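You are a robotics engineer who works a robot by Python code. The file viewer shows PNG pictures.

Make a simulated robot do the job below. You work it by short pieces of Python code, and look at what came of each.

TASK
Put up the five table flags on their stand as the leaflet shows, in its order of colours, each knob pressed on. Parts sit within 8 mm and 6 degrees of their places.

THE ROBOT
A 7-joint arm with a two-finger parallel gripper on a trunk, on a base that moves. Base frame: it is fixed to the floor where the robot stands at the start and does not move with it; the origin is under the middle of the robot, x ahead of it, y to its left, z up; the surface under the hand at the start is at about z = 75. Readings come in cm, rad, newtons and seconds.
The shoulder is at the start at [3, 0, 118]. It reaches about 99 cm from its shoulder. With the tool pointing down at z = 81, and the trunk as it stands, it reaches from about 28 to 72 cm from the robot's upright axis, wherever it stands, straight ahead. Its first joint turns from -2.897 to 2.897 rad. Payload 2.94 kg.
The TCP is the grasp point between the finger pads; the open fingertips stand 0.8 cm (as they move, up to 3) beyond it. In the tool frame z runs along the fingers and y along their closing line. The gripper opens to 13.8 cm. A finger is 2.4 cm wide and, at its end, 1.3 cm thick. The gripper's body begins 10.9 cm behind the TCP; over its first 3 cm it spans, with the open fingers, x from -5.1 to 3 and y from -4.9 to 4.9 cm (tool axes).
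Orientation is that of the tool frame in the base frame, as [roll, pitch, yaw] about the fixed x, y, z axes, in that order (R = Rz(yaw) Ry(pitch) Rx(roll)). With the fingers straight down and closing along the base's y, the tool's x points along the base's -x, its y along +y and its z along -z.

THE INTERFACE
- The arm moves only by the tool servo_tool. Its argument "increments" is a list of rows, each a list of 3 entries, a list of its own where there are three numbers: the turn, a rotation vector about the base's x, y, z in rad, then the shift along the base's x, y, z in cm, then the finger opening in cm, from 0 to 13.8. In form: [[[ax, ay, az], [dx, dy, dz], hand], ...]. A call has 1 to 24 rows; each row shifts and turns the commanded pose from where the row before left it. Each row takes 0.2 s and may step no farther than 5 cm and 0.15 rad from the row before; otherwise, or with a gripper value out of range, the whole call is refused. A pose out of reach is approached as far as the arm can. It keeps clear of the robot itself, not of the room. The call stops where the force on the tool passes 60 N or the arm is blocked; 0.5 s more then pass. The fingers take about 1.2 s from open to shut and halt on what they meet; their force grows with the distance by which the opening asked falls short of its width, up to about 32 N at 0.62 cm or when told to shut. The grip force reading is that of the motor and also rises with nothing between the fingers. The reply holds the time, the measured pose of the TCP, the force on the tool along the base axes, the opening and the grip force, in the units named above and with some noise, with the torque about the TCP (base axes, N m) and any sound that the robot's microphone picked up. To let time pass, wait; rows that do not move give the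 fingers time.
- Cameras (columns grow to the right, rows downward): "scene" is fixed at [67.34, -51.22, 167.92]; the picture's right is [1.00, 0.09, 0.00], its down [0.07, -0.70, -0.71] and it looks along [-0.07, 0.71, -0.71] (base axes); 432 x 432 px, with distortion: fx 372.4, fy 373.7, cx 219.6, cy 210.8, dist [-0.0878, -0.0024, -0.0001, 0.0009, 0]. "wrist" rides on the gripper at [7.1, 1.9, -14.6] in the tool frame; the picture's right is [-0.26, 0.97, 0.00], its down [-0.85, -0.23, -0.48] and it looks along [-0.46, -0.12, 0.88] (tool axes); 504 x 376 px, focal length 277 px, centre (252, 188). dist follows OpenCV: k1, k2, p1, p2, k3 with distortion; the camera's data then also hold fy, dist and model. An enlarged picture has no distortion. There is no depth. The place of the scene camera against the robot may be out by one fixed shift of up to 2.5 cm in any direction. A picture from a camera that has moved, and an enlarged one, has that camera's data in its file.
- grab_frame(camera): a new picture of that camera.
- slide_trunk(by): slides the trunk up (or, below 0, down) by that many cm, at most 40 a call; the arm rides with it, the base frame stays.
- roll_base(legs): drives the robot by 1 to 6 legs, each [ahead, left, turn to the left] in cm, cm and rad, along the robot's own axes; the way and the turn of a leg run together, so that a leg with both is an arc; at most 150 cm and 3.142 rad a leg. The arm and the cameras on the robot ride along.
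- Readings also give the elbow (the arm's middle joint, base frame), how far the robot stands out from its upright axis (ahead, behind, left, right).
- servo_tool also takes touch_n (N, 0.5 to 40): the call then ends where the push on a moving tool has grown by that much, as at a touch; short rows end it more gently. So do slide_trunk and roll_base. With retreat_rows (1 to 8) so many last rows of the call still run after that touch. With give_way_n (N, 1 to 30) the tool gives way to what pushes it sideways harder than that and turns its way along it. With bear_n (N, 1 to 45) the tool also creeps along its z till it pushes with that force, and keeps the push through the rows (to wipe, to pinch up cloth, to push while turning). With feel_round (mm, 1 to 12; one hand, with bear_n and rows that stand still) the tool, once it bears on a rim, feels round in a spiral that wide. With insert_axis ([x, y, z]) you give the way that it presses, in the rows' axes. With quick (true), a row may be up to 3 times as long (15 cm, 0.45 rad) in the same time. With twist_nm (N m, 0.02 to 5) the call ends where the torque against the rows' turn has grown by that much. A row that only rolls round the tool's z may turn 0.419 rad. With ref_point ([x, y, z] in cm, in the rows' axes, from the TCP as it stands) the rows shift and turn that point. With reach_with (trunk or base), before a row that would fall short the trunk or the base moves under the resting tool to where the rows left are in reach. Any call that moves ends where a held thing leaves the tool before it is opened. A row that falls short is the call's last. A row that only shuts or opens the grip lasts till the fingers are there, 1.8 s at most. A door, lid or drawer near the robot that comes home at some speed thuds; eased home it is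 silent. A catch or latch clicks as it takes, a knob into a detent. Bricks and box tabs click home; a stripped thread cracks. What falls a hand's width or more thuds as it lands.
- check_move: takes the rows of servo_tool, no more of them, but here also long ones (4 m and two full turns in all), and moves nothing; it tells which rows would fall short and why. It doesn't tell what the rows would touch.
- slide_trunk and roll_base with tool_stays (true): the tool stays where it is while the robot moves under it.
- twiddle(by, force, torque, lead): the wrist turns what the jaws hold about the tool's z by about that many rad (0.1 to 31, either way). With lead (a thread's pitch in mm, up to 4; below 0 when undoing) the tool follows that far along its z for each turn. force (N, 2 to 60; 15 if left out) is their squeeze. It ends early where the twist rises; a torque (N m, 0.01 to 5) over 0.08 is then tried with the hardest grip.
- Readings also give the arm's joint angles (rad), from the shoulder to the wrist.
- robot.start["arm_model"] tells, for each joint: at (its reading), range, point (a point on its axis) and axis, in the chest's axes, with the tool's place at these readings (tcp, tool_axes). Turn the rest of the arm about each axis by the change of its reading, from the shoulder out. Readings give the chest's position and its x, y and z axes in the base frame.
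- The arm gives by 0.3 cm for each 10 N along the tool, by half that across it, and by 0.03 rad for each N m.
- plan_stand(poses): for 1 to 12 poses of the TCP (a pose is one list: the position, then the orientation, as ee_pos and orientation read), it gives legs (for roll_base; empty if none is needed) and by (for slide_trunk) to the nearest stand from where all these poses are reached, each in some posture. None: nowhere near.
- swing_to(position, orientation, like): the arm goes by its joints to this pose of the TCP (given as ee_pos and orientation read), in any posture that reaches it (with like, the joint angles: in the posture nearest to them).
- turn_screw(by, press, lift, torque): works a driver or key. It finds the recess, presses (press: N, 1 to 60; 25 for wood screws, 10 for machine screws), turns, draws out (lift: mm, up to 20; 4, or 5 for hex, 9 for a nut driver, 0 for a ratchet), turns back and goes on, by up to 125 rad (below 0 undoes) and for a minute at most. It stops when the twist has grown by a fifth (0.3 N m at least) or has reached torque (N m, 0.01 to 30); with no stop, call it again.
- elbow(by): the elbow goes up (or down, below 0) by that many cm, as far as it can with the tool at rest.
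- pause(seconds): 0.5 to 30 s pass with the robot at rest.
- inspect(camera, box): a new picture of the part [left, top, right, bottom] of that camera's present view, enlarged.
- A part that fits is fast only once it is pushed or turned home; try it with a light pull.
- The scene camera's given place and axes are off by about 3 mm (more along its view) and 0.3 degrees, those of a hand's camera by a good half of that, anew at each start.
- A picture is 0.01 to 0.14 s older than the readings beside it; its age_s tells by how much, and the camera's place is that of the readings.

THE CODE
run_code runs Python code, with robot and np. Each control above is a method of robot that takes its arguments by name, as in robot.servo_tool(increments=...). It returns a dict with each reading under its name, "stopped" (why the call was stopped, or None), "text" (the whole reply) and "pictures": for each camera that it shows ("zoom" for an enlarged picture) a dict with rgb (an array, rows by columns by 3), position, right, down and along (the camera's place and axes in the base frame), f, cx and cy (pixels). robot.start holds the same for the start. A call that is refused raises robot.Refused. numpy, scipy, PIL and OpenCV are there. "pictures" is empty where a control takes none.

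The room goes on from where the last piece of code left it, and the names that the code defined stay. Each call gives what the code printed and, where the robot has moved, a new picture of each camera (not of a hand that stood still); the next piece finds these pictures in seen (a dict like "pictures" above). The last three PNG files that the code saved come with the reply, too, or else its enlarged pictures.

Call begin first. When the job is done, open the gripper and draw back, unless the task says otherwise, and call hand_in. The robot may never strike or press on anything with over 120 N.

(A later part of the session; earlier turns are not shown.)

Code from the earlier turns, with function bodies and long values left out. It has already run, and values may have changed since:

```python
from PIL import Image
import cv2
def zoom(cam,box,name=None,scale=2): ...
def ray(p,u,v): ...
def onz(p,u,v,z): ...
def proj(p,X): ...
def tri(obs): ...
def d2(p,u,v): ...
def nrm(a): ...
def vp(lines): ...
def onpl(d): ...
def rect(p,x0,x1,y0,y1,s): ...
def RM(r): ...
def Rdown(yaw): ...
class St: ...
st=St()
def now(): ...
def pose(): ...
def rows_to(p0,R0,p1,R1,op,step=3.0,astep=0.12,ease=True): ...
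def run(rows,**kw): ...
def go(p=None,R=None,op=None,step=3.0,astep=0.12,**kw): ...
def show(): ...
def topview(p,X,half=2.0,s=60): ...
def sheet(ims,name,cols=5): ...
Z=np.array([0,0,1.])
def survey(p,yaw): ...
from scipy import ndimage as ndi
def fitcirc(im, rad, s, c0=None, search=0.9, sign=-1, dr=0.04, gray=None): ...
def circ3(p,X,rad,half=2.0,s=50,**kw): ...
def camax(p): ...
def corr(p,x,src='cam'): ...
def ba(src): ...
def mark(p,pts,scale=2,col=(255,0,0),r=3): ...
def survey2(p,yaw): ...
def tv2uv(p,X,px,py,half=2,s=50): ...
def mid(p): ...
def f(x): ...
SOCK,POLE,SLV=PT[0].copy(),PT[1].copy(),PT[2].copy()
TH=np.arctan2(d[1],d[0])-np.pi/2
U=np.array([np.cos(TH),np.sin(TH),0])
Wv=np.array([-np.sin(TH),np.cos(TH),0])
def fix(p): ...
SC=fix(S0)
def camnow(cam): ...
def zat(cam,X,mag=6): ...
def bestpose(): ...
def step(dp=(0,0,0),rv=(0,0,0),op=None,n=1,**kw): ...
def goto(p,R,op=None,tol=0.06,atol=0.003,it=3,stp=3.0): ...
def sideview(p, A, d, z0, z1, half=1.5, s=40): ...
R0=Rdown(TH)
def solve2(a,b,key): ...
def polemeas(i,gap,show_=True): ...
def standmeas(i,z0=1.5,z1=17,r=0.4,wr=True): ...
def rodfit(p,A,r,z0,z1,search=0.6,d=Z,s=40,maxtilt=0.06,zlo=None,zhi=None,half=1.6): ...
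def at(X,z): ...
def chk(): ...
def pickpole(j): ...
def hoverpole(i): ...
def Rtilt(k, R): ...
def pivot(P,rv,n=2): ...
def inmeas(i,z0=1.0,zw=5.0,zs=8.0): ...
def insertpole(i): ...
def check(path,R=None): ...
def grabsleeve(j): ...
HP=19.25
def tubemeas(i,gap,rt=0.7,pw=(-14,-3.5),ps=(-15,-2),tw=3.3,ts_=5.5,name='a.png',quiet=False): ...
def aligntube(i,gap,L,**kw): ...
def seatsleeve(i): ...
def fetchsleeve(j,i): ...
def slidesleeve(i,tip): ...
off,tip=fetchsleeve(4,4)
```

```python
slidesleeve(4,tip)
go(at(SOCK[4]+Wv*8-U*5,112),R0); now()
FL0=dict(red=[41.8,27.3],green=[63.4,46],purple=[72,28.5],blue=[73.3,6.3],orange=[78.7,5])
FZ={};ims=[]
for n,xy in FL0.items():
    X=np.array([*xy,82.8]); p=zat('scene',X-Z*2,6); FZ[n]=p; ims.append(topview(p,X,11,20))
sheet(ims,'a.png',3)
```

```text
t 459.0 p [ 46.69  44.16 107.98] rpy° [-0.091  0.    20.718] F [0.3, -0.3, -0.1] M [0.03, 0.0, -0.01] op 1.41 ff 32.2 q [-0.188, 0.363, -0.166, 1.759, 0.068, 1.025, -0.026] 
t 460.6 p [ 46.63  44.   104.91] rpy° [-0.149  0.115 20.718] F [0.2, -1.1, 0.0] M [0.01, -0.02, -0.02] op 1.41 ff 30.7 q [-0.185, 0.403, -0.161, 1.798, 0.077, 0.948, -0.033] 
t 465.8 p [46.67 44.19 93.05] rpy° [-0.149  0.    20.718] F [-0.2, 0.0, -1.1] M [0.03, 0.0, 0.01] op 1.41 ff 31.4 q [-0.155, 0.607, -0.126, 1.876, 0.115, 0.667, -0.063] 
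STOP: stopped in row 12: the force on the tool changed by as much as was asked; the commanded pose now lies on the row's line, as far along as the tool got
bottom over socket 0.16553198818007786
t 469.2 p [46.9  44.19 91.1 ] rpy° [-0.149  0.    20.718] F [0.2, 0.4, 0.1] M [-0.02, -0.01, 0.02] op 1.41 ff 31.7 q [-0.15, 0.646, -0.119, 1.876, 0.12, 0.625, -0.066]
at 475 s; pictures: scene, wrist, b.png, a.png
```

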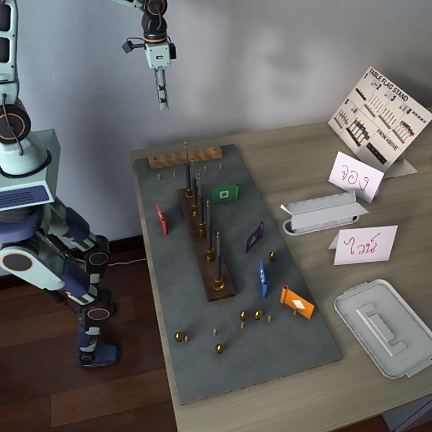

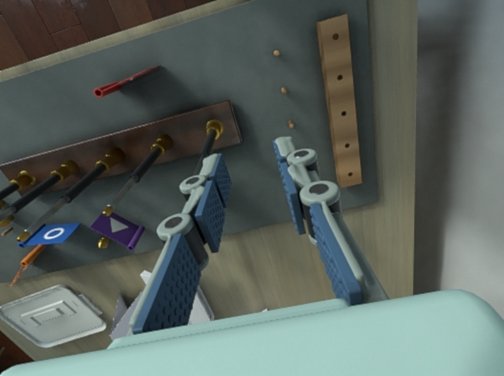

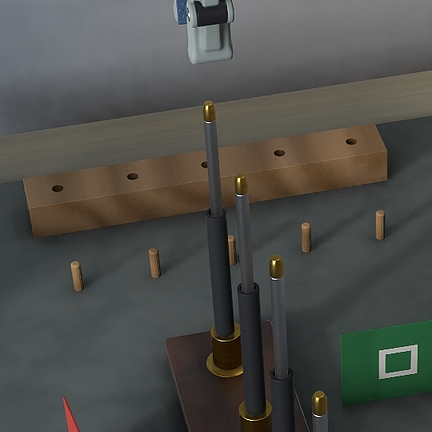

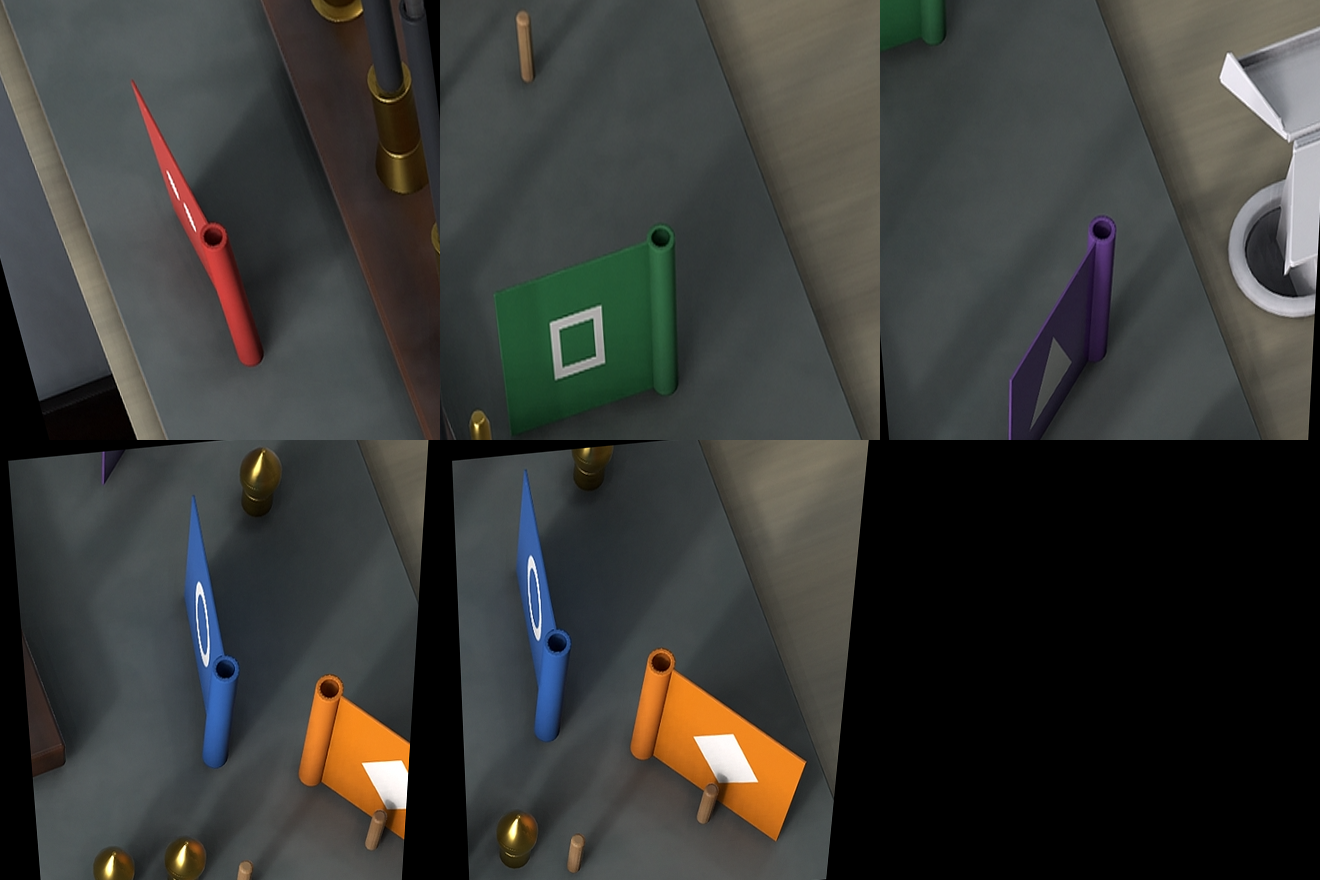

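```python
px=dict(red=((214,236),(133,80)),green=((220,237),(55,293)),purple=((222,229),(130,380)),blue=((226,228),(193,55)),orange=((220,221),(366,322)))
FL={};FA={};FUV={}
for n,(a_,b_) in px.items():
    X=np.array([*FL0[n],82.8]); A_=X+np.array([a_[0]/20-11,11-a_[1]/20,0]); B_=X+np.array([b_[0]/20-11,11-b_[1]/20,0])
    FL[n]=A_; FA[n]=np.degrees(np.arctan2(*(B_-A_)[1::-1])); print(n,A_,FA[n],np.linalg.norm(B_-A_),'u,w',A_@U,A_@Wv)
print('edge u',[onz(SC,*uv,75)@U for uv in[(140,175),(180,425)]], st.r['robot x, y, heading'])
r=robot.roll_base(legs=[[1.5,-23,0]]); st.r=r; print(r['text'])
xy=np.array([*r['robot x, y, heading'][:2],0]); print(xy@U,xy@Wv)
```

```text
red [41.5 26.5 82.8] 117.43972794819933 8.78877124517415 u,w 48.170959361803 10.200915359100073
green [63.4  45.15 82.8 ] -161.25309901721673 8.712204083927327 u,w 75.2331645876871 19.951276804304626
purple [72.1  28.05 82.8 ] -121.35276166685594 8.840955830678036 u,w 77.35911025211432 0.8834936339436069
blue [73.6  5.9 82.8] 100.79951586973141 8.805963888183962 u,w 70.9684796707041 -20.37755856889773
orange [78.7   4.95 82.8 ] -34.674741783072534 8.876513955376849 u,w 75.40795356049877 -23.06150558436425
edge u [np.float64(43.317442716905454), np.float64(41.44606977556263)] [-0.15, 24.68, 0.339]
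t: 477.5
ee_pos: [48.07, 29.13, 111.91]
orientation: [-3.138, 0.003, -2.778]
force: [-0.1, 0.4, -0.7]
moment: [-0.02, -0.04, 0.0]
opening: 3.44
finger_force: 0.1
joint angles: [-0.33, 0.213, -0.093, 1.845, 0.017, 1.082, 0.208]
elbow: [20.67, 11.69, 152.55]
trunk travel left (down, up): [-40.0, 5.3]
robot x, y, heading: [8.95, 3.71, 0.344]
stands out: [50.3, 28.3, 28.3, 28.3]
chest position: [8.89, 4.09, 118.15]
chest axes: [[0.9431, 0.3326, 0.0], [-0.3326, 0.9431, -0.0002], [-0.0001, 0.0002, 1.0]]
9.683087076776266 0.3231480520882827
at 478 s; pictures: scene, wrist
```

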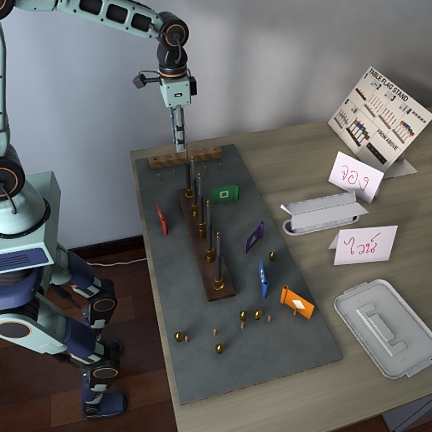

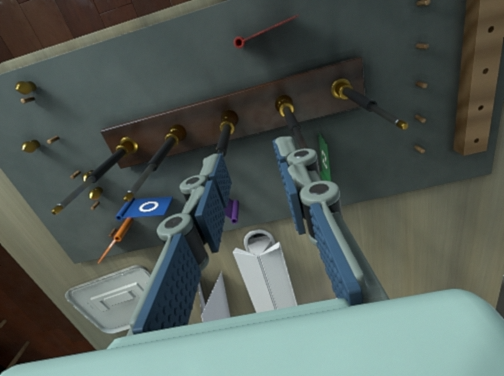

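```python
now()
for i in (0,1,4):
    p=zat('wrist',SOCK[i]); P,R_,e,im=circ3(p,SOCK[i],1.09,search=0.6); print(i,P-SOCK[i],R_,e)
st.yaw=np.degrees(TH)
def RY(y): return Rdown(np.radians(y))
def fly(X,yaw,op=None,stp=3.0):
    p0=pose()[0]; y0=st.yaw; n=int(np.ceil(abs(yaw-y0)/120)) or 1
    for k in range(1,n+1):
        go(p0+(X-p0)*k/n,RY(y0+(yaw-y0)*k/n),op,step=stp); chk()
    st.yaw=yaw
def flagtop(n,zmag=5):
    w=zat('wrist',FL[n],zmag); s_=zat('scene',FL[n],6); ob=[];ims=[]
    for p in (w,s_):
        im=topview(p,FL[n],2,50); g=im.astype(float).max(2)
        c_,R_,e=fitcirc(im,0.49,50,search=0.7,sign=1,dr=0.05,gray=g)
        P=np.array([FL[n][0]-2+c_[0]/50,FL[n][1]+2-c_[1]/50,FL[n][2]]); ob.append((p,*proj(p,P))); print(P-FL[n],round(R_,3),round(e,3))
        im=im.copy(); cv2.circle(im,(int(c_[0]*16),int(c_[1]*16)),int(R_*50*16),(255,255,255),1,cv2.LINE_AA,4); ims.append(im)
    X,e=tri(ob); print('tri',X,e); sheet(ims,'b.png'); return X,ob
fly(at(FL['red'],110),FA['red'],op=3.2)
goto(FL['red']+Z*6,RY(st.yaw),it=1); show()
X,ob=flagtop('red')
```

```text
0 [-0.008  0.012  0.   ] 1.077386352235179 0.015700244501993203
1 [-0.009 -0.001  0.   ] 1.079668357747889 0.015878737511241837
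4 [-0.058 -0.062  0.   ] 1.0799587632525691 0.020230412087860423
goto err [-0.018  0.072  0.067] [0.019 0.357 0.264] it 0
t 485.2 p [41.37 26.39 88.78] rpy° [ -0.206   0.229 117.204] F [0.8, 0.5, -0.5] M [-0.01, 0.03, 0.01] op 3.22 ff 0.2 q [-0.248, 0.522, 0.049, 2.26, -0.08, 0.358, -1.344] 
[-0.087  0.118  0.   ] 0.468 0.014
[-0.061  0.003  0.   ] 0.463 0.01
tri [41.391 26.684 82.612] [0.009, 0.009]
at 485 s; pictures: scene, wrist, b.png
```

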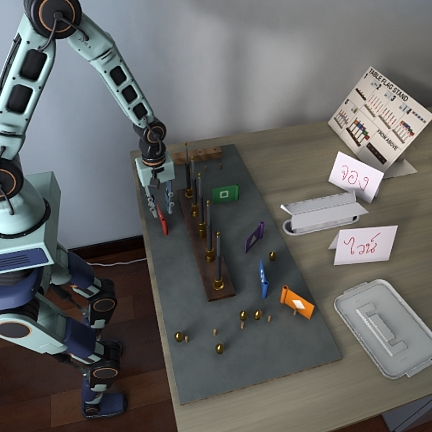

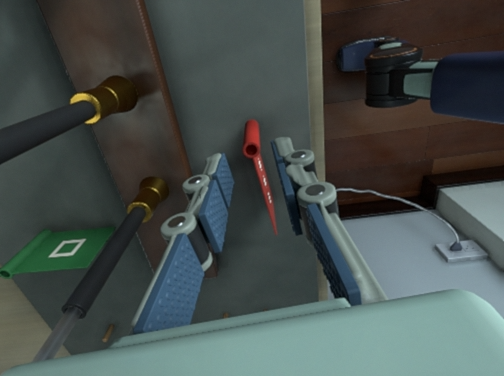

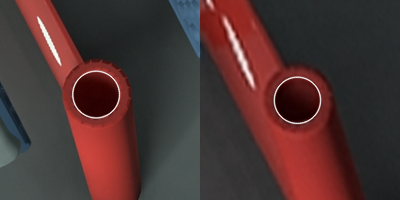

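```python
def grabflag(n,X,op=3.2):
    goto(at(X,82.7),RY(st.yaw),stp=1.5,it=2); chk()
    step(op=2.0); step(op=0); now(); show(); st.zg=pose()[0][2]
    assert 1.1<st.r['opening']<1.55
    step((0,0,2.0),n=4,touch_n=8); chk()
    go(at(pose()[0],113),None); chk(); now()
grabflag('red',(X+ob[0][0]['position']*0+onz(ob[0][0],ob[0][1],ob[0][2],82.7))/2)
fly(at(SOCK[0],113),np.degrees(TH))
LF=st.zg-75.8; print(LF)
goto(SOCK[0]+Z*(HP+LF+0.8),R0,stp=2,it=1); show()
p,R=pose(); sc=zat('scene',p-Z*7,5); w=zat('wrist',p-Z*3,2)
pts=[p+R[:,2]*k for k in range(0,9,1)]
sheet([mark(w,pts,1.5,col=(255,255,0)),mark(sc,pts,2,col=(255,255,0))],'a.png')
```

```text
goto err [-0.001  0.107 -0.099] [ 0.095 -0.23  -0.127] it 1
t 491.3 p [41.36 26.57 82.79] rpy° [  0.378   0.    117.605] F [0.3, -0.1, -0.1] M [0.01, 0.01, -0.01] op 1.42 ff 31.4 q [-0.258, 0.696, 0.037, 2.227, -0.103, 0.225, -1.326] 
6.990000000000009
goto err [-0.056  0.005 -0.04 ] [ 0.306  0.017 -0.353] it 0
t 501.8 p [ 60.49   7.44 107.86] rpy° [-0.263  0.115 20.947] F [-0.5, -0.3, -0.3] M [-0.02, -0.01, 0.02] op 1.42 ff 32.0 q [0.056, 0.408, -0.293, 1.71, 0.129, 1.044, -0.419]
at 502 s; pictures: scene, wrist, a.png
```

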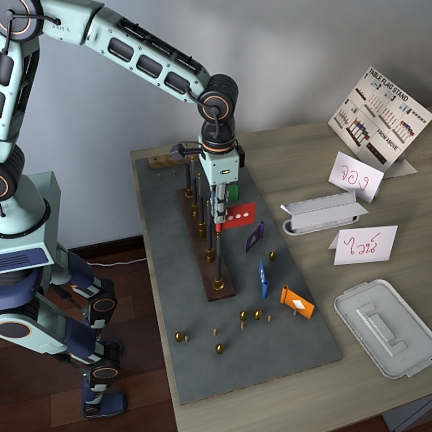

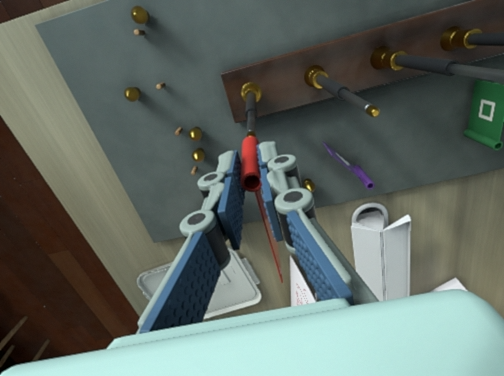

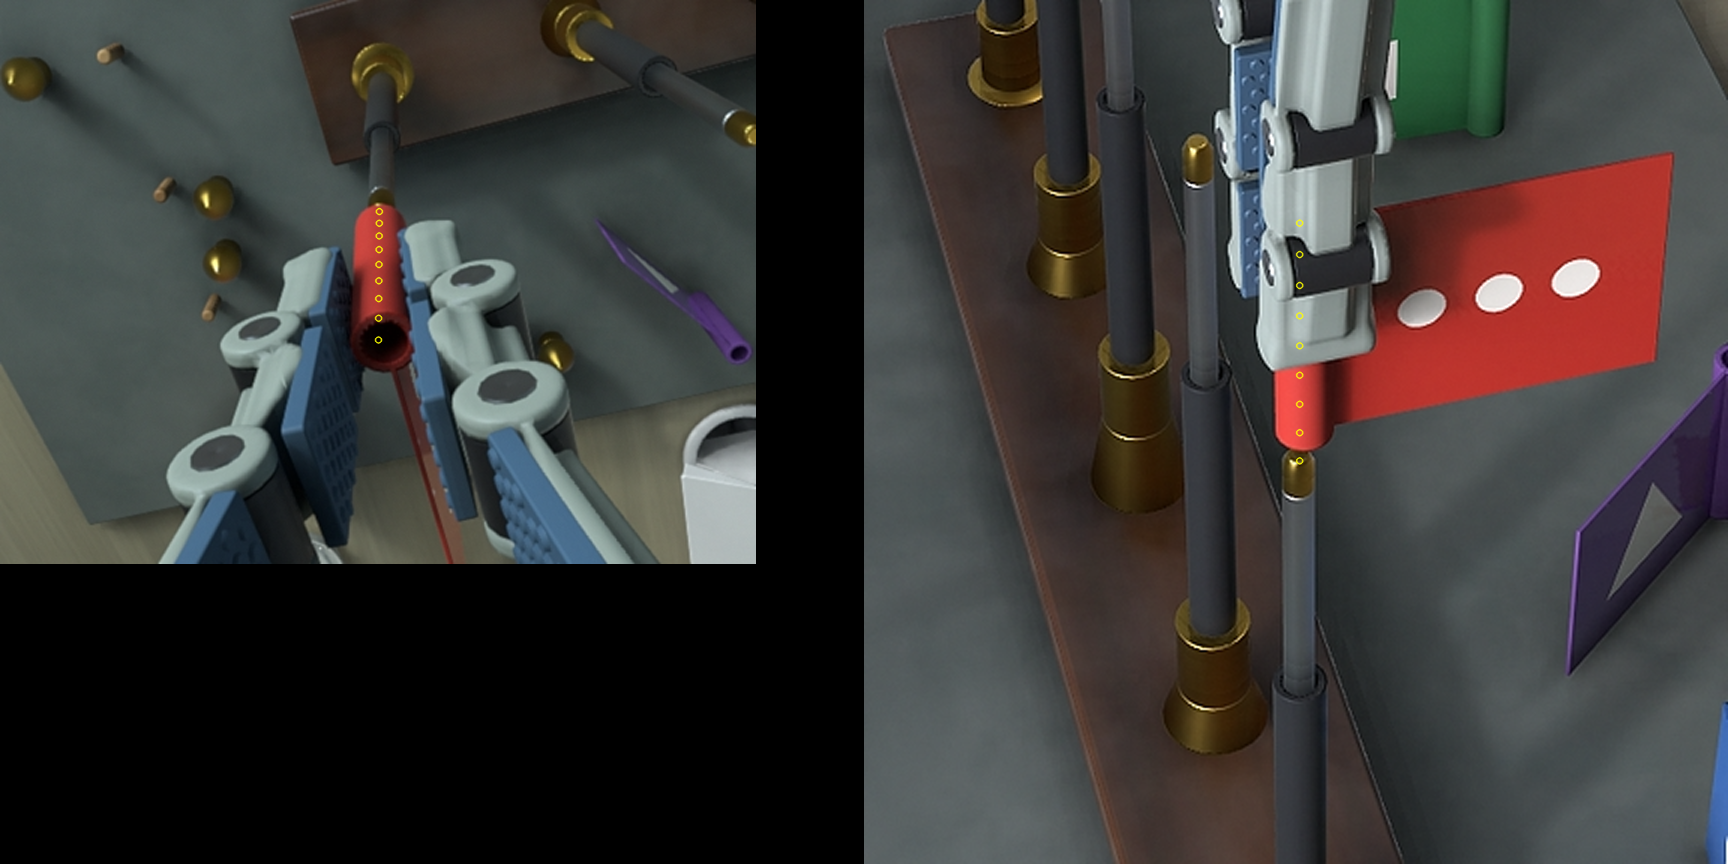

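```python
def edgefit(p,A,r,z0,z1,side=-1,search=0.9,guess=0,s=40,half=1.8,zlo=0.5,zhi=5,both=False):
    im,e,ts,xs=sideview(p,A,Z,zlo,zhi,half,s); f_=im.astype(float); rows=(ts>=z0)&(ts<=z1)
    m=f_[rows].mean(0); g=np.sqrt((np.gradient(ndi.gaussian_filter1d(m,0.8,axis=0),axis=0)**2).sum(1))
    os_=np.arange(guess-search,guess+search,0.005); val=lambda x:ndi.map_coordinates(g,[(x+half)*s],order=3,mode='nearest')
    sc=np.sqrt(np.maximum(val(os_-r),0)*np.maximum(val(os_+r),0)) if both else val(os_+side*r); o=os_[sc.argmax()]; im=im.copy()
    for i in np.where(rows)[0][::5]:
        for sg in(-1,1):
            xx=int(round((o+sg*r+half)*s))
            if 0<=xx<im.shape[1]: im[i,xx]=(255,255,0)
    return dict(e=e,o=o,im=im,sc=sc.max())
def flagmeas(i,gap,quiet=False):
    T=SOCK[i]+Z*HP; po={};tu={};ims=[]; p0,R=pose(); Bt=p0+R[:,2]*LF
    for cam,mag,pr in(('wrist',6,(-7,-2.2)),('scene',6,(-7.3,-2.2))):
        p=zat(cam,T-Z*1.5,mag)
        po[cam]=a=rodfit(p,T,0.4,pr[0],pr[1],search=0.9,maxtilt=0.045,zlo=-10,zhi=0.5,s=40,half=1.8)
        e=a['e']; tu[cam]=b=edgefit(p,T,0.69,gap+0.5,gap+1.6,guess=(Bt-T)@e,search=0.35)
        ims.append(np.vstack([b['im'],a['im']]))
        if not quiet: print(cam,'pole o %.3f k %.4f r %.3f sc %.2f | tube o %.3f sc %.1f'%(a['o'],a['k'],a['r'],a['sc'],b['o'],b['sc']))
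    tip=solve2(po['wrist'],po['scene'],'o'); kp=solve2(po['wrist'],po['scene'],'k'); tb=solve2(tu['wrist'],tu['scene'],'o')
    print('tip',tip,'tilt°',np.degrees(kp),'tube-tip',tb-tip); sheet([cv2.resize(i_,None,fx=1.5,fy=1.5) for i_ in ims],'a.png')
    return tb-tip,tip
def alignflag(i,gap=0.8):
    off,tip=flagmeas(i,gap)
    for it in range(4):
        if np.linalg.norm(off)<0.06 or np.linalg.norm(off)>1.1: break
        step(-off*(1 if np.linalg.norm(off)>0.15 else 0.7)); now(); off,tip=flagmeas(i,gap,True)
    return off,tip
off,tip=alignflag(0)
```

```text
wrist pole o -0.026 k 0.0002 r 0.390 sc 1.41 | tube o 0.033 sc 31.5
scene pole o -0.022 k 0.0007 r 0.392 sc 1.73 | tube o 0.115 sc 60.0
tip [-0.025  0.024  0.   ] tilt° [ 0.04  -0.006  0.   ] tube-tip [ 0.142 -0.047  0.   ]
tip [-0.027  0.058  0.   ] tilt° [0.047 0.05  0.   ] tube-tip [ 0.044 -0.044  0.   ]
tip [-0.026  0.044  0.   ] tilt° [0.048 0.019 0.   ] tube-tip [0.033 0.044 0.   ]
at 504 s; pictures: scene, wrist, a.png
```

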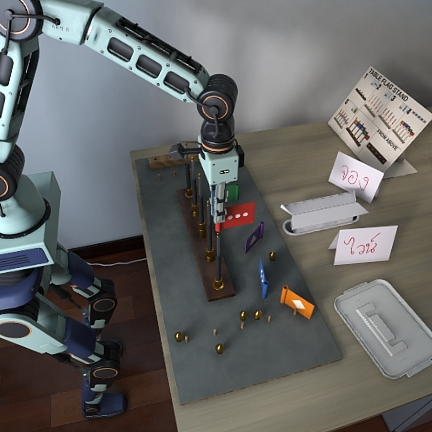

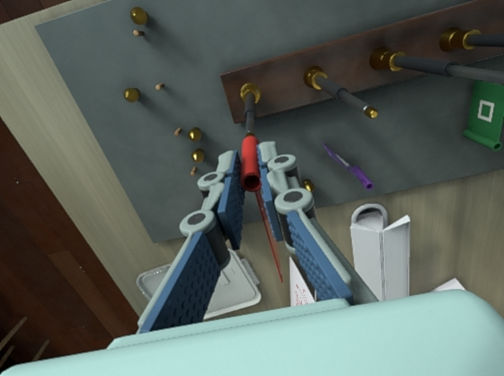

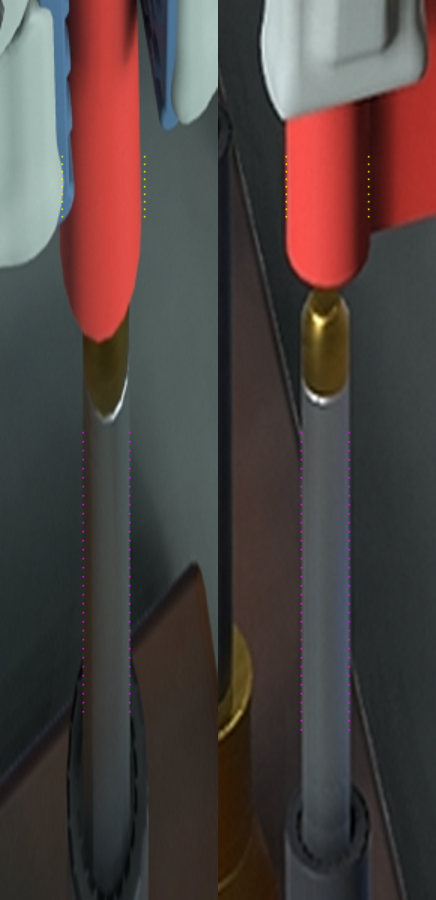

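```python
def flagmeas(i,gap,quiet=False):
    T=SOCK[i]+Z*HP; po={};tu={};ims=[]; p0,R=pose(); Bt=p0+R[:,2]*LF
    for cam,mag,pr,side,z0,z1 in(('wrist',6,(-7,-2.2),1,0.0,1.5),('scene',6,(-7.3,-2.2),-1,0.5,1.6)):
        p=zat(cam,T-Z*1.5,mag)
        po[cam]=a=rodfit(p,T,0.4,pr[0],pr[1],search=0.9,maxtilt=0.045,zlo=-10,zhi=0.5,s=40,half=1.8)
        e=a['e']; tu[cam]=b=edgefit(p,T,0.69,gap+z0,gap+z1,side=side,guess=(Bt-T)@e,search=0.35)
        ims.append(np.vstack([b['im'],a['im']]))
        if not quiet: print(cam,'pole o %.3f k %.4f r %.3f sc %.2f | tube o %.3f sc %.1f'%(a['o'],a['k'],a['r'],a['sc'],b['o'],b['sc']))
    tip=solve2(po['wrist'],po['scene'],'o'); kp=solve2(po['wrist'],po['scene'],'k'); tb=solve2(tu['wrist'],tu['scene'],'o')
    print('tip',tip,'tilt°',np.degrees(kp),'tube-tip',tb-tip); sheet([cv2.resize(i_,None,fx=1.5,fy=1.5) for i_ in ims],'a.png')
    return tb-tip,tip
off,tip=alignflag(0)
step((0,0,-4),n=16,touch_n=5); show()
# blade direction in the hand, from the wrist picture
w=zat('wrist',pose()[0]+U*4,3); p,R=pose(); Image.fromarray(topview(w,p+Z*0.0+U*4,6,60)).save('b.png'); WBL=w; PBL=p+U*4
```

```text
wrist pole o -0.047 k -0.0004 r 0.384 sc 1.51 | tube o -0.163 sc 47.1
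scene pole o -0.023 k 0.0005 r 0.392 sc 1.73 | tube o 0.016 sc 62.4
tip [-0.027  0.045  0.   ] tilt° [0.027 0.024 0.   ] tube-tip [0.027 0.118 0.   ]
tip [-0.024  0.009  0.   ] tilt° [ 0.025 -0.008  0.   ] tube-tip [-0.061 -0.005  0.   ]
tip [-0.028  0.05   0.   ] tilt° [ 0.029 -0.015  0.   ] tube-tip [-0.014  0.01   0.   ]
t 509.3 p [ 60.45   7.55 103.93] rpy° [-0.263  0.115 20.947] F [0.0, -0.5, -0.3] M [0.0, 0.05, -0.03] op 1.42 ff 32.1 q [0.066, 0.457, -0.281, 1.763, 0.147, 0.944, -0.433]
at 509 s; pictures: scene, wrist, a.png, b.png
```

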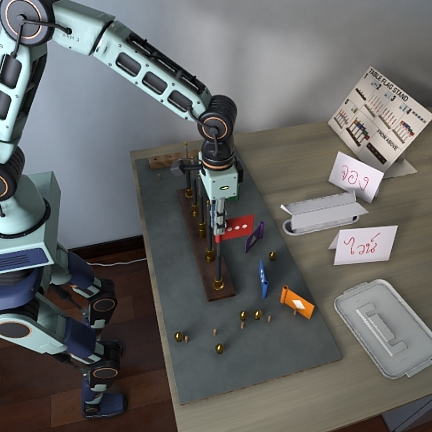

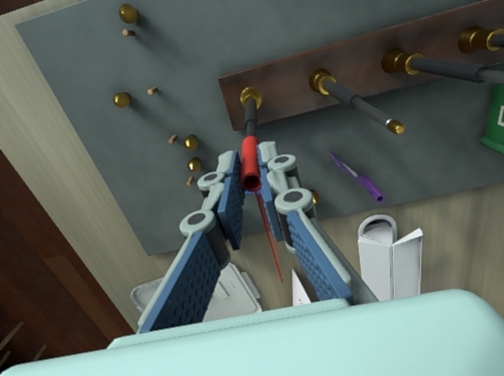

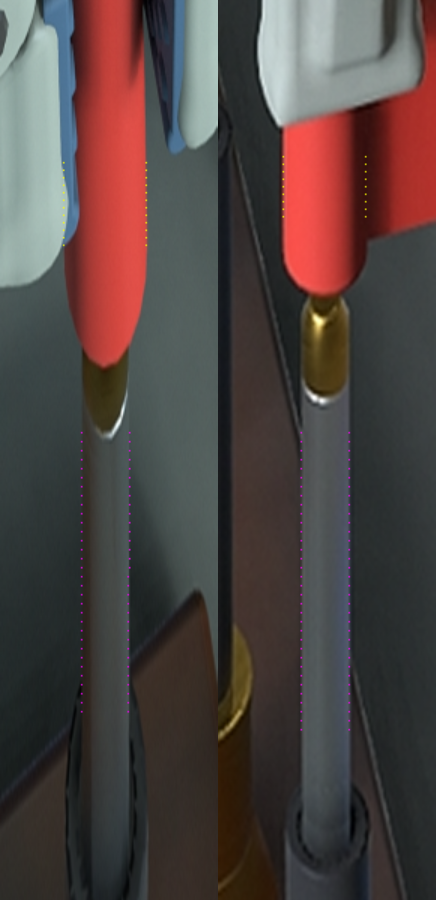

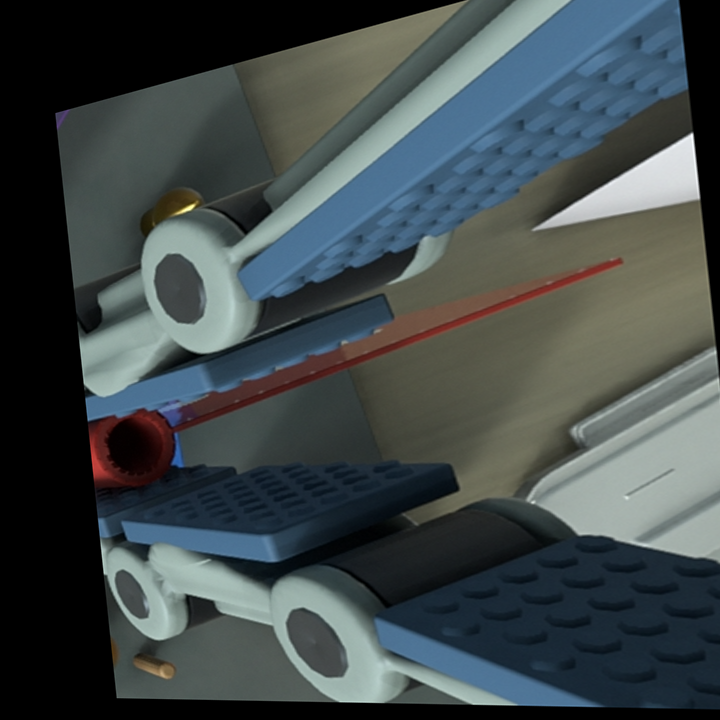

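```python
TGT=np.degrees(TH)-90+25
def turnflag(i,blade):
    p,R=pose(); d=np.radians(TGT-blade); rv=np.array([0,0,d]); n=int(np.ceil(abs(d)/0.08))
    C_=at(SOCK[i],p[2])
    step((0,0,0),rv,n=n,twist_nm=0.4); show(); chk(); st.yaw+=np.degrees(d)
    q,Q=bestpose(); step(at(SOCK[i],q[2])-q); now()
def seatflag(i):
    g=pose()[0][2]-LF-10.6-SOCK[i][2]
    step((0,0,-(g-0.8)),n=10,touch_n=5); chk()
    step((0,0,-1.6),n=10,touch_n=4); now(); g=pose()[0][2]-LF-10.6-SOCK[i][2]; print('flag over sleeve',g); show()
    assert abs(g)<0.4
def bladepic(i,name='b.png',cam='wrist',mag=2.5):
    d=np.array([np.cos(np.radians(TGT)),np.sin(np.radians(TGT)),0]); C_=SOCK[i]+Z*17.6; X=C_+d*4
    w=zat(cam,X,mag); im=topview(w,X,6,50).copy()
    for a_,col in((0,(255,255,0)),(6,(255,255,255)),(-6,(255,255,255))):
        dd=np.array([np.cos(np.radians(TGT+a_)),np.sin(np.radians(TGT+a_)),0])
        for t_ in ((0,9.1,9.5) if a_==0 else (9.1,)):
            P=C_+dd*t_-X; cv2.circle(im,(int((P[0]+6)*50),int((6-P[1])*50)),3,col,1,cv2.LINE_AA)
    if name: Image.fromarray(im).save(name)
    return im
turnflag(0,20.5); seatflag(0); im1=bladepic(0,None)
step(op=1.9); step(op=3.0); go(at(pose()[0],108),None,step=1.5); chk(); now()
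sheet([im1,bladepic(0,None),bladepic(0,None,'scene',6)],'b.png')
```

```text
t 512.6 p [ 60.46   7.55 103.89] rpy° [ -0.091   0.172 -43.923] F [-0.2, -0.7, -0.3] M [-0.01, -0.01, 0.03] op 1.42 ff 31.9 q [-0.105, 0.492, -0.508, 1.759, 0.284, 0.969, 0.586] 
STOP: stopped in row 9: the force on the tool changed by as much as was asked; the commanded pose now lies on the row's line, as far along as the tool got
flag over sleeve -0.06566124369797421
t 519.4 p [60.49  7.41 98.33] rpy° [ -0.091   0.172 -43.808] F [0.9, -0.8, 0.6] M [-0.01, -0.01, -0.01] op 1.42 ff 32.0 q [-0.07, 0.578, -0.466, 1.805, 0.337, 0.841, 0.545]
at 523 s; pictures: scene, wrist, b.png
```

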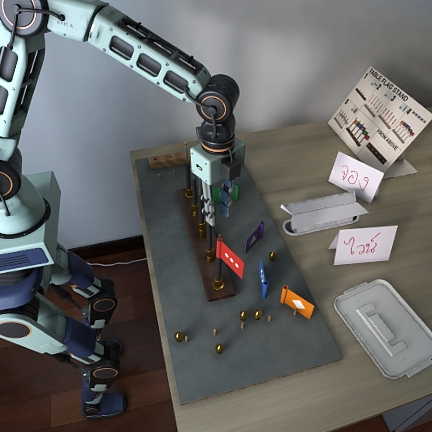

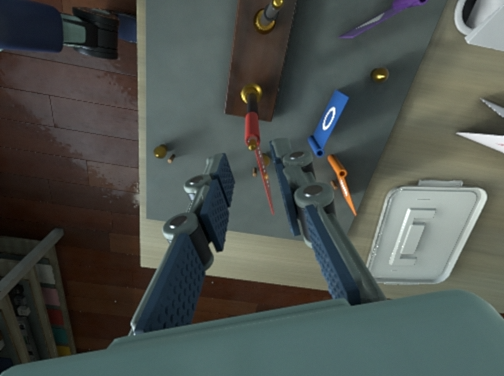

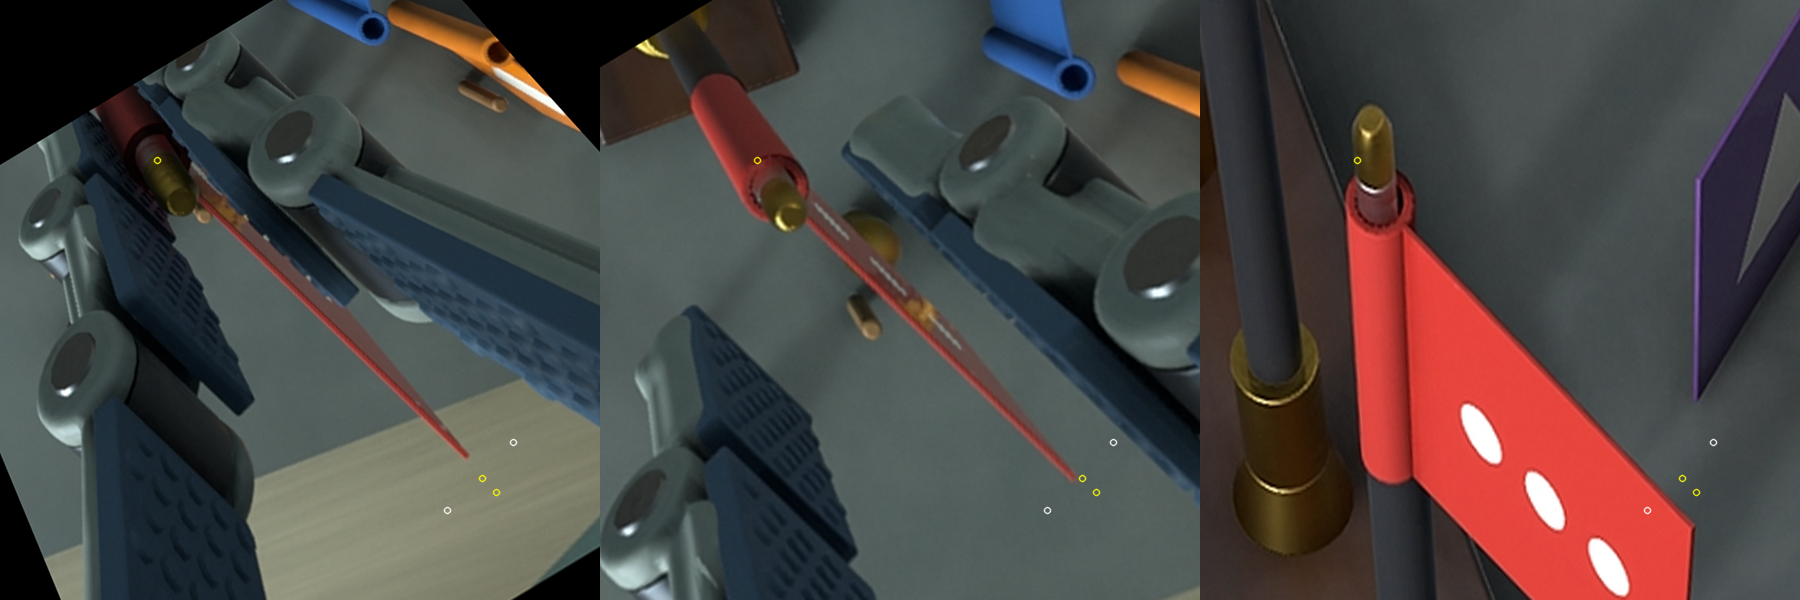

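```python
fly(at(pose()[0],113),st.yaw)
fly(at(SOCK[3]+U*8,113),90)
yg=FA['green']+360
check([(at(FL['green'],110),RY(150)),(at(FL['green'],100),RY(yg)),(at(FL['green'],82.7),RY(yg)),(at(FL['green'],113),RY(yg))])
fly(at(FL['green'],108),yg,op=3.2); show()
goto(FL['green']+Z*6,RY(st.yaw),it=1); show()
X,ob=flagtop('green')
```

```text
every row is in reach
t 532.3 p [ 63.38  45.01 107.99] rpy° [  -0.32    -0.344 -160.978] F [0.6, -0.1, 0.3] M [0.03, -0.03, 0.0] op 3.14 ff 0.0 q [-0.164, 0.925, 0.384, 0.836, -0.304, 1.426, -2.686] 
goto err [-0.049 -0.018 -0.013] [ 0.061  0.21  -0.089] it 0
t 535.6 p [63.38 45.14 88.83] rpy° [   0.149    0.286 -161.15 ] F [-0.5, 0.8, -0.6] M [0.01, -0.05, 0.0] op 3.14 ff 0.0 q [-0.161, 1.127, 0.346, 1.016, -0.365, 1.052, -2.632] 
[0.01  0.113 0.   ] 0.467 0.014
[ 0.014 -0.002  0.   ] 0.462 0.01
tri [63.396 45.257 82.716] [0.016, 0.016]
at 536 s; pictures: scene, wrist, b.png
```

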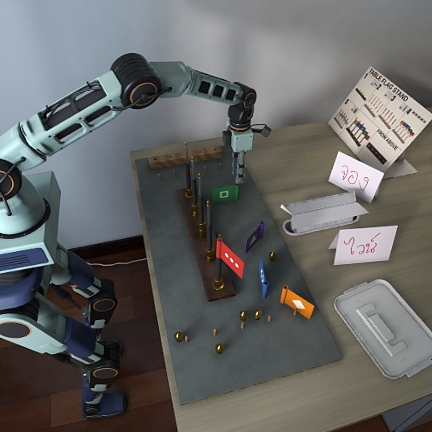

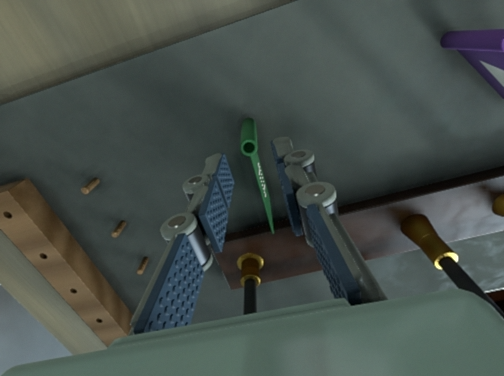

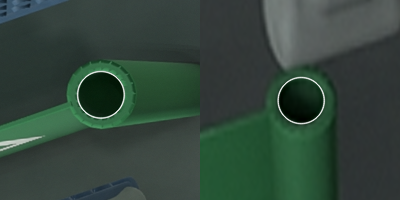

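```python
def carryflag(n,X,i):
    global LF
    grabflag(n,X)
    fly(at(SOCK[i],114),np.degrees(TH))
    LF=st.zg-75.8
    goto(SOCK[i]+Z*(HP+LF+0.8),R0,stp=2,it=1); chk()
    off,tip=alignflag(i)
    p,R=pose(); w=zat('wrist',p+U*4,3); Image.fromarray(topview(w,p+U*4,6,50)).save('b.png')
    return off,tip
off,tip=carryflag('green',X,1)
```

```text
goto err [-0.074  0.055 -0.015] [-0.314  0.028 -0.104] it 1
t 541.0 p [63.27 45.06 82.93] rpy° [  -0.206    0.172 -161.092] F [0.5, -0.4, 0.1] M [-0.01, -0.04, 0.02] op 1.41 ff 31.6 q [-0.164, 1.229, 0.335, 0.993, -0.382, 0.969, -2.628] 
goto err [0.131 0.088 0.047] [0.209 0.049 0.048] it 0
wrist pole o -0.006 k 0.0008 r 0.397 sc 1.42 | tube o 0.066 sc 33.4
scene pole o -0.056 k -0.0013 r 0.406 sc 1.60 | tube o -0.175 sc 53.0
tip [-0.057  0.     0.   ] tilt° [-0.069 -0.054  0.   ] tube-tip [-0.108 -0.081  0.   ]
tip [-0.052 -0.024  0.   ] tilt° [-0.052 -0.057  0.   ] tube-tip [-0.018  0.035  0.   ]
at 555 s; pictures: scene, wrist, a.png, b.png
```

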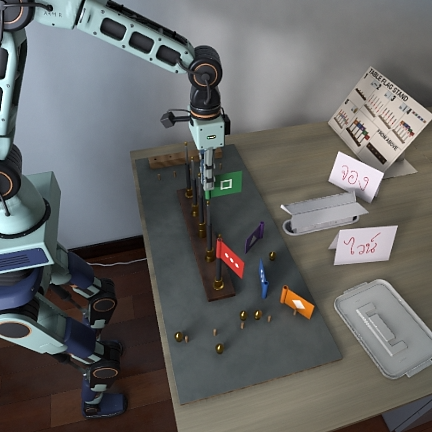

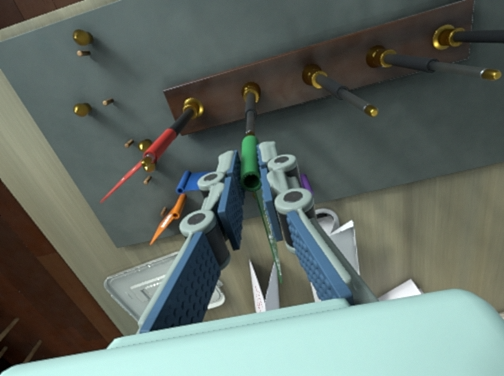

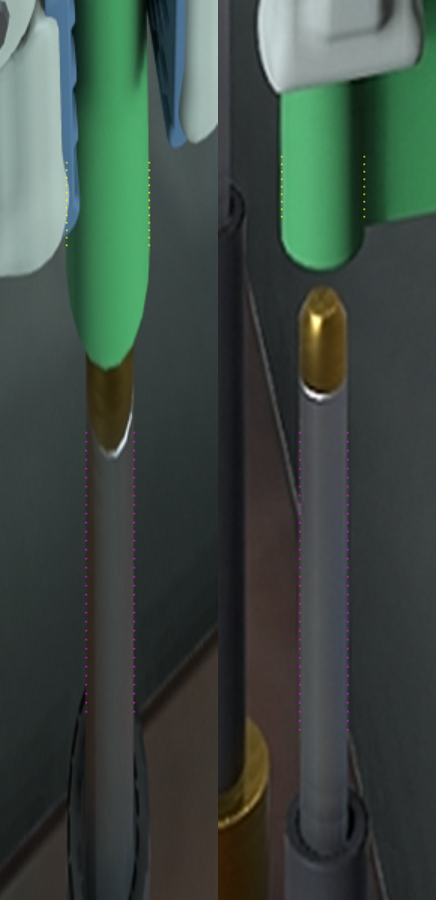

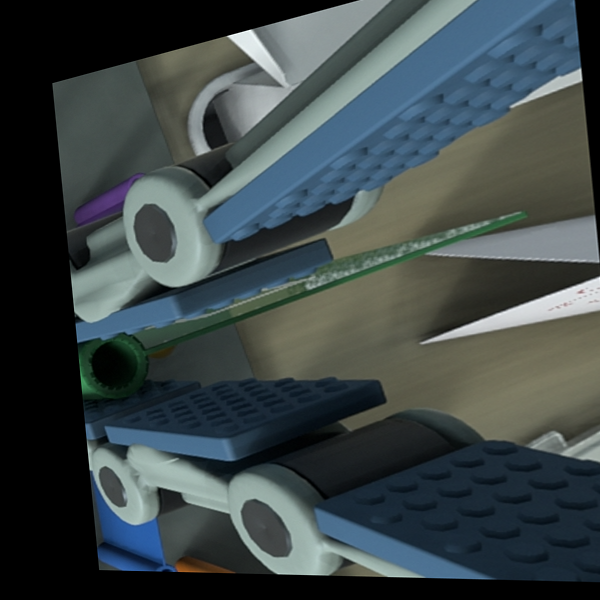

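```python
def putflag(i,blade,tip):
    step((0,0,-4),n=16,touch_n=5); show(); chk()
    turnflag(i,blade); seatflag(i)
    step(op=1.9); step(op=3.0); go(at(pose()[0],109),None,step=1.5); chk(); now()
    sheet([bladepic(i,None),bladepic(i,None,'scene',6)],'c.png')
    fly(at(pose()[0],112),st.yaw)
def hoverflag(n,op=3.2):
    fly(at(FL[n],110),FA[n],op=op)
    goto(FL[n]+Z*6,RY(st.yaw),it=1); chk(); show()
    return flagtop(n)
putflag(1,20.2,tip)
X,ob=hoverflag('purple')
```

```text
t 558.1 p [ 57.09  16.6  105.36] rpy° [-0.091  0.    20.66 ] F [-0.6, 0.3, 0.3] M [-0.01, 0.03, 0.01] op 1.41 ff 32.1 q [-0.098, 0.382, -0.223, 1.822, 0.099, 0.949, -0.188] 
t 561.4 p [ 57.1   16.59 105.32] rpy° [ -0.091   0.229 -44.037] F [-0.2, 0.2, 0.1] M [-0.01, -0.04, -0.02] op 1.41 ff 31.4 q [-0.262, 0.407, -0.433, 1.819, 0.206, 0.963, 0.85] 
STOP: stopped in row 10: the force on the tool changed by as much as was asked; the commanded pose now lies on the row's line, as far along as the tool got
flag over sleeve -0.4232646922858976
t 568.2 p [57.04 16.67 99.52] rpy° [ -0.091   0.229 -44.037] F [0.1, 0.0, 1.0] M [0.0, 0.0, 0.03] op 1.41 ff 31.7 q [-0.232, 0.496, -0.398, 1.873, 0.257, 0.827, 0.808] 
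Traceback (most recent call last):
  File "code51", line 12, in <module>
    putflag(1,20.2,tip)
    ~~~~~~~^^^^^^^^^^^^
  File "code51", line 4, in putflag
    turnflag(i,blade); seatflag(i)
                       ~~~~~~~~^^^
  File "code48", line 12, in seatflag
    assert abs(g)<0.4
           ^^^^^^^^^^
AssertionError
at 568 s; pictures: scene, wrist
```

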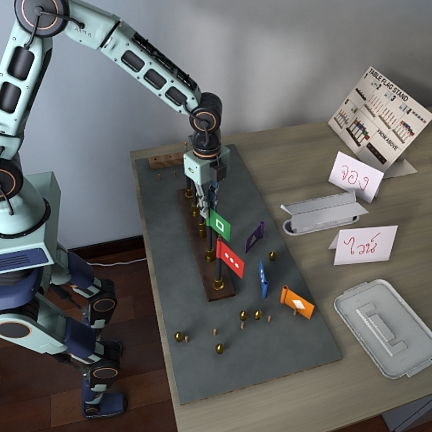

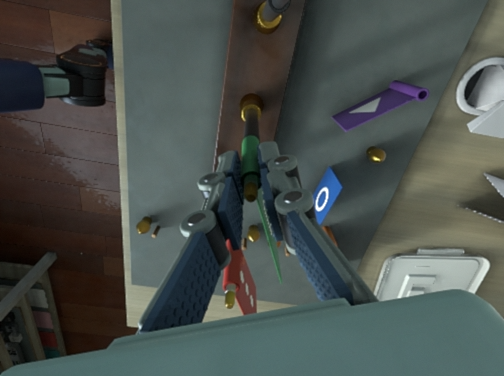

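```python
def seatflag(i):
    g=pose()[0][2]-LF-10.6-SOCK[i][2]
    step((0,0,-(g-0.8)),n=10,touch_n=5); chk()
    step((0,0,-2.0),n=12,touch_n=4); hit=st.r['stopped']; now(); g=pose()[0][2]-LF-10.6-SOCK[i][2]; print('flag over sleeve',g); show()
    assert hit and -0.6<g<0.4
i=1
step(op=1.9); step(op=3.0); go(at(pose()[0],109),None,step=1.5); chk(); now()
sheet([bladepic(i,None),bladepic(i,None,'scene',6)],'c.png')
fly(at(pose()[0],112),st.yaw)
X,ob=hoverflag('purple')
```

```text
goto err [-0.177 -0.015  0.001] [-0.153 -0.236  0.359] it 0
t 578.5 p [72.29 27.94 88.76] rpy° [  -0.149    0.057 -121.616] F [-0.3, 0.3, 0.2] M [-0.01, 0.02, 0.0] op 3.17 ff 0.2 q [-0.267, 1.14, -0.51, 1.056, 0.536, 1.068, 2.222] 
[0.011 0.115 0.   ] 0.47 0.014
[-0.016 -0.021  0.   ] 0.468 0.008
tri [72.086 28.138 82.691] [0.006, 0.006]
at 578 s; pictures: scene, wrist, c.png, b.png
```

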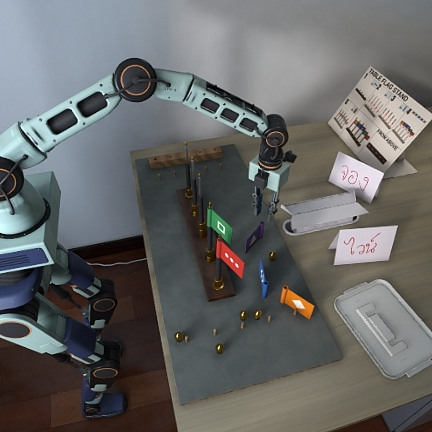

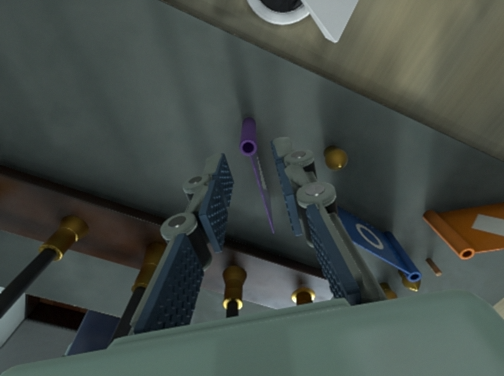

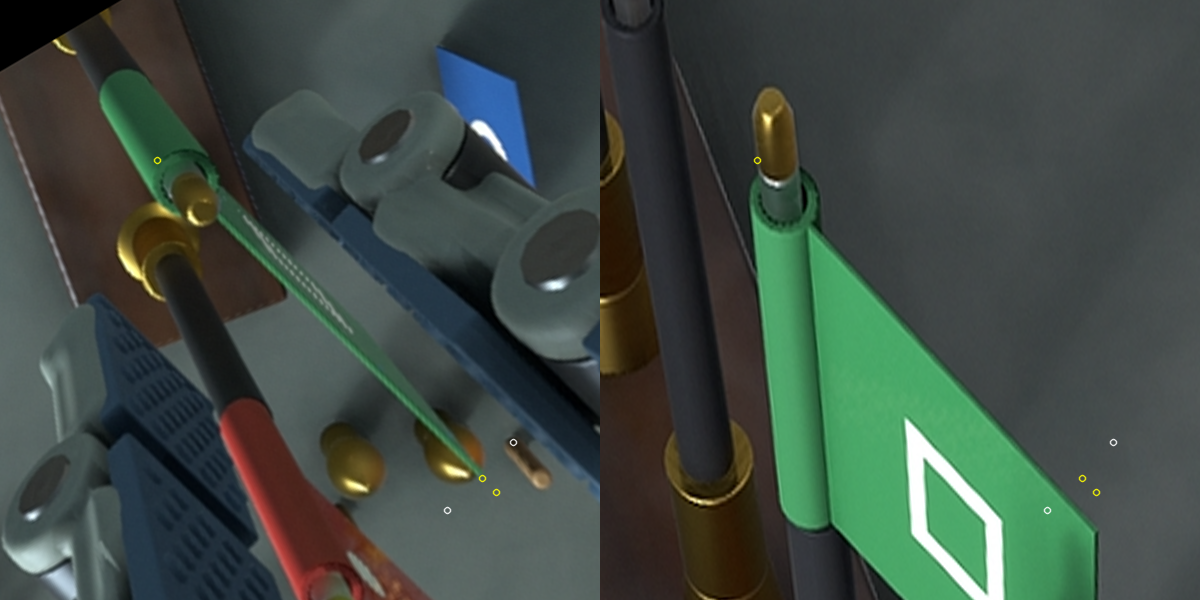

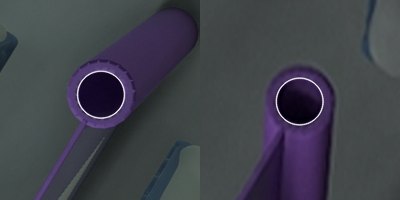

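```python
off,tip=carryflag('purple',X,2)
```

```text
goto err [-0.052  0.054  0.093] [-0.179  0.304 -0.107] it 1
t 584.0 p [72.13 28.02 82.67] rpy° [  -0.149    0.115 -121.558] F [0.1, 0.1, 0.2] M [-0.04, 0.03, -0.02] op 0.0 ff 25.4 q [-0.271, 1.246, -0.515, 1.038, 0.597, 0.99, 2.196] 
Traceback (most recent call last):
  File "code53", line 1, in <module>
    off,tip=carryflag('purple',X,2)
            ~~~~~~~~~^^^^^^^^^^^^^^
  File "code50", line 4, in carryflag
    grabflag(n,X)
    ~~~~~~~~^^^^^
  File "code45", line 5, in grabflag
    assert 1.1<st.r['opening']<1.55
           ^^^^^^^^^^^^^^^^^^^^^^^^
AssertionError
at 584 s; pictures: scene, wrist
```

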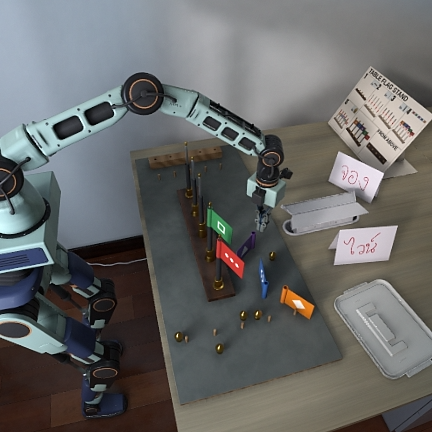

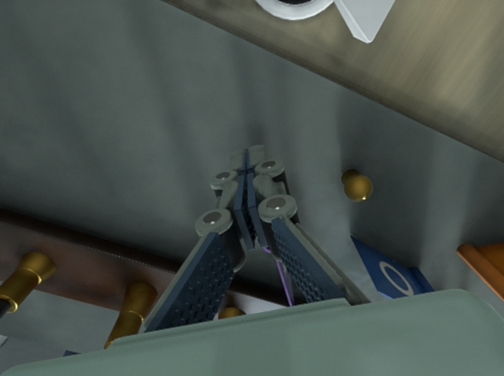

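```python
print(st.r['text'])
p=zat('scene',FL['purple']-Z*3+np.array([-2,-4,0]),5); w=zoom('wrist',[170,150,450,360],'b.png')
Image.fromarray(mark(p,[FL['purple'],at(FL['purple'],75.8)],2.3)).save('a.png')
```

```text
t: 584.0
ee_pos: [72.13, 28.02, 82.67]
orientation: [-3.139, -0.002, 1.02]
force: [0.1, 0.1, 0.2]
mean force: [0.33, 0.09, -0.3]
moment: [-0.04, 0.03, -0.02]
opening: 0.0
finger_force: 25.4
joint angles: [-0.271, 1.246, -0.515, 1.038, 0.597, 0.99, 2.196]
elbow: [41.51, 23.69, 126.74]
trunk travel left (down, up): [-40.1, 5.3]
robot x, y, heading: [8.96, 3.68, 0.344]
stands out: [76.6, 28.3, 28.3, 28.3]
chest position: [9.01, 3.99, 118.02]
chest axes: [[0.9431, 0.3326, 0.0], [-0.3326, 0.9431, 0.0], [0.0, 0.0, 1.0]]
at 584 s; pictures: b.png, a.png
```

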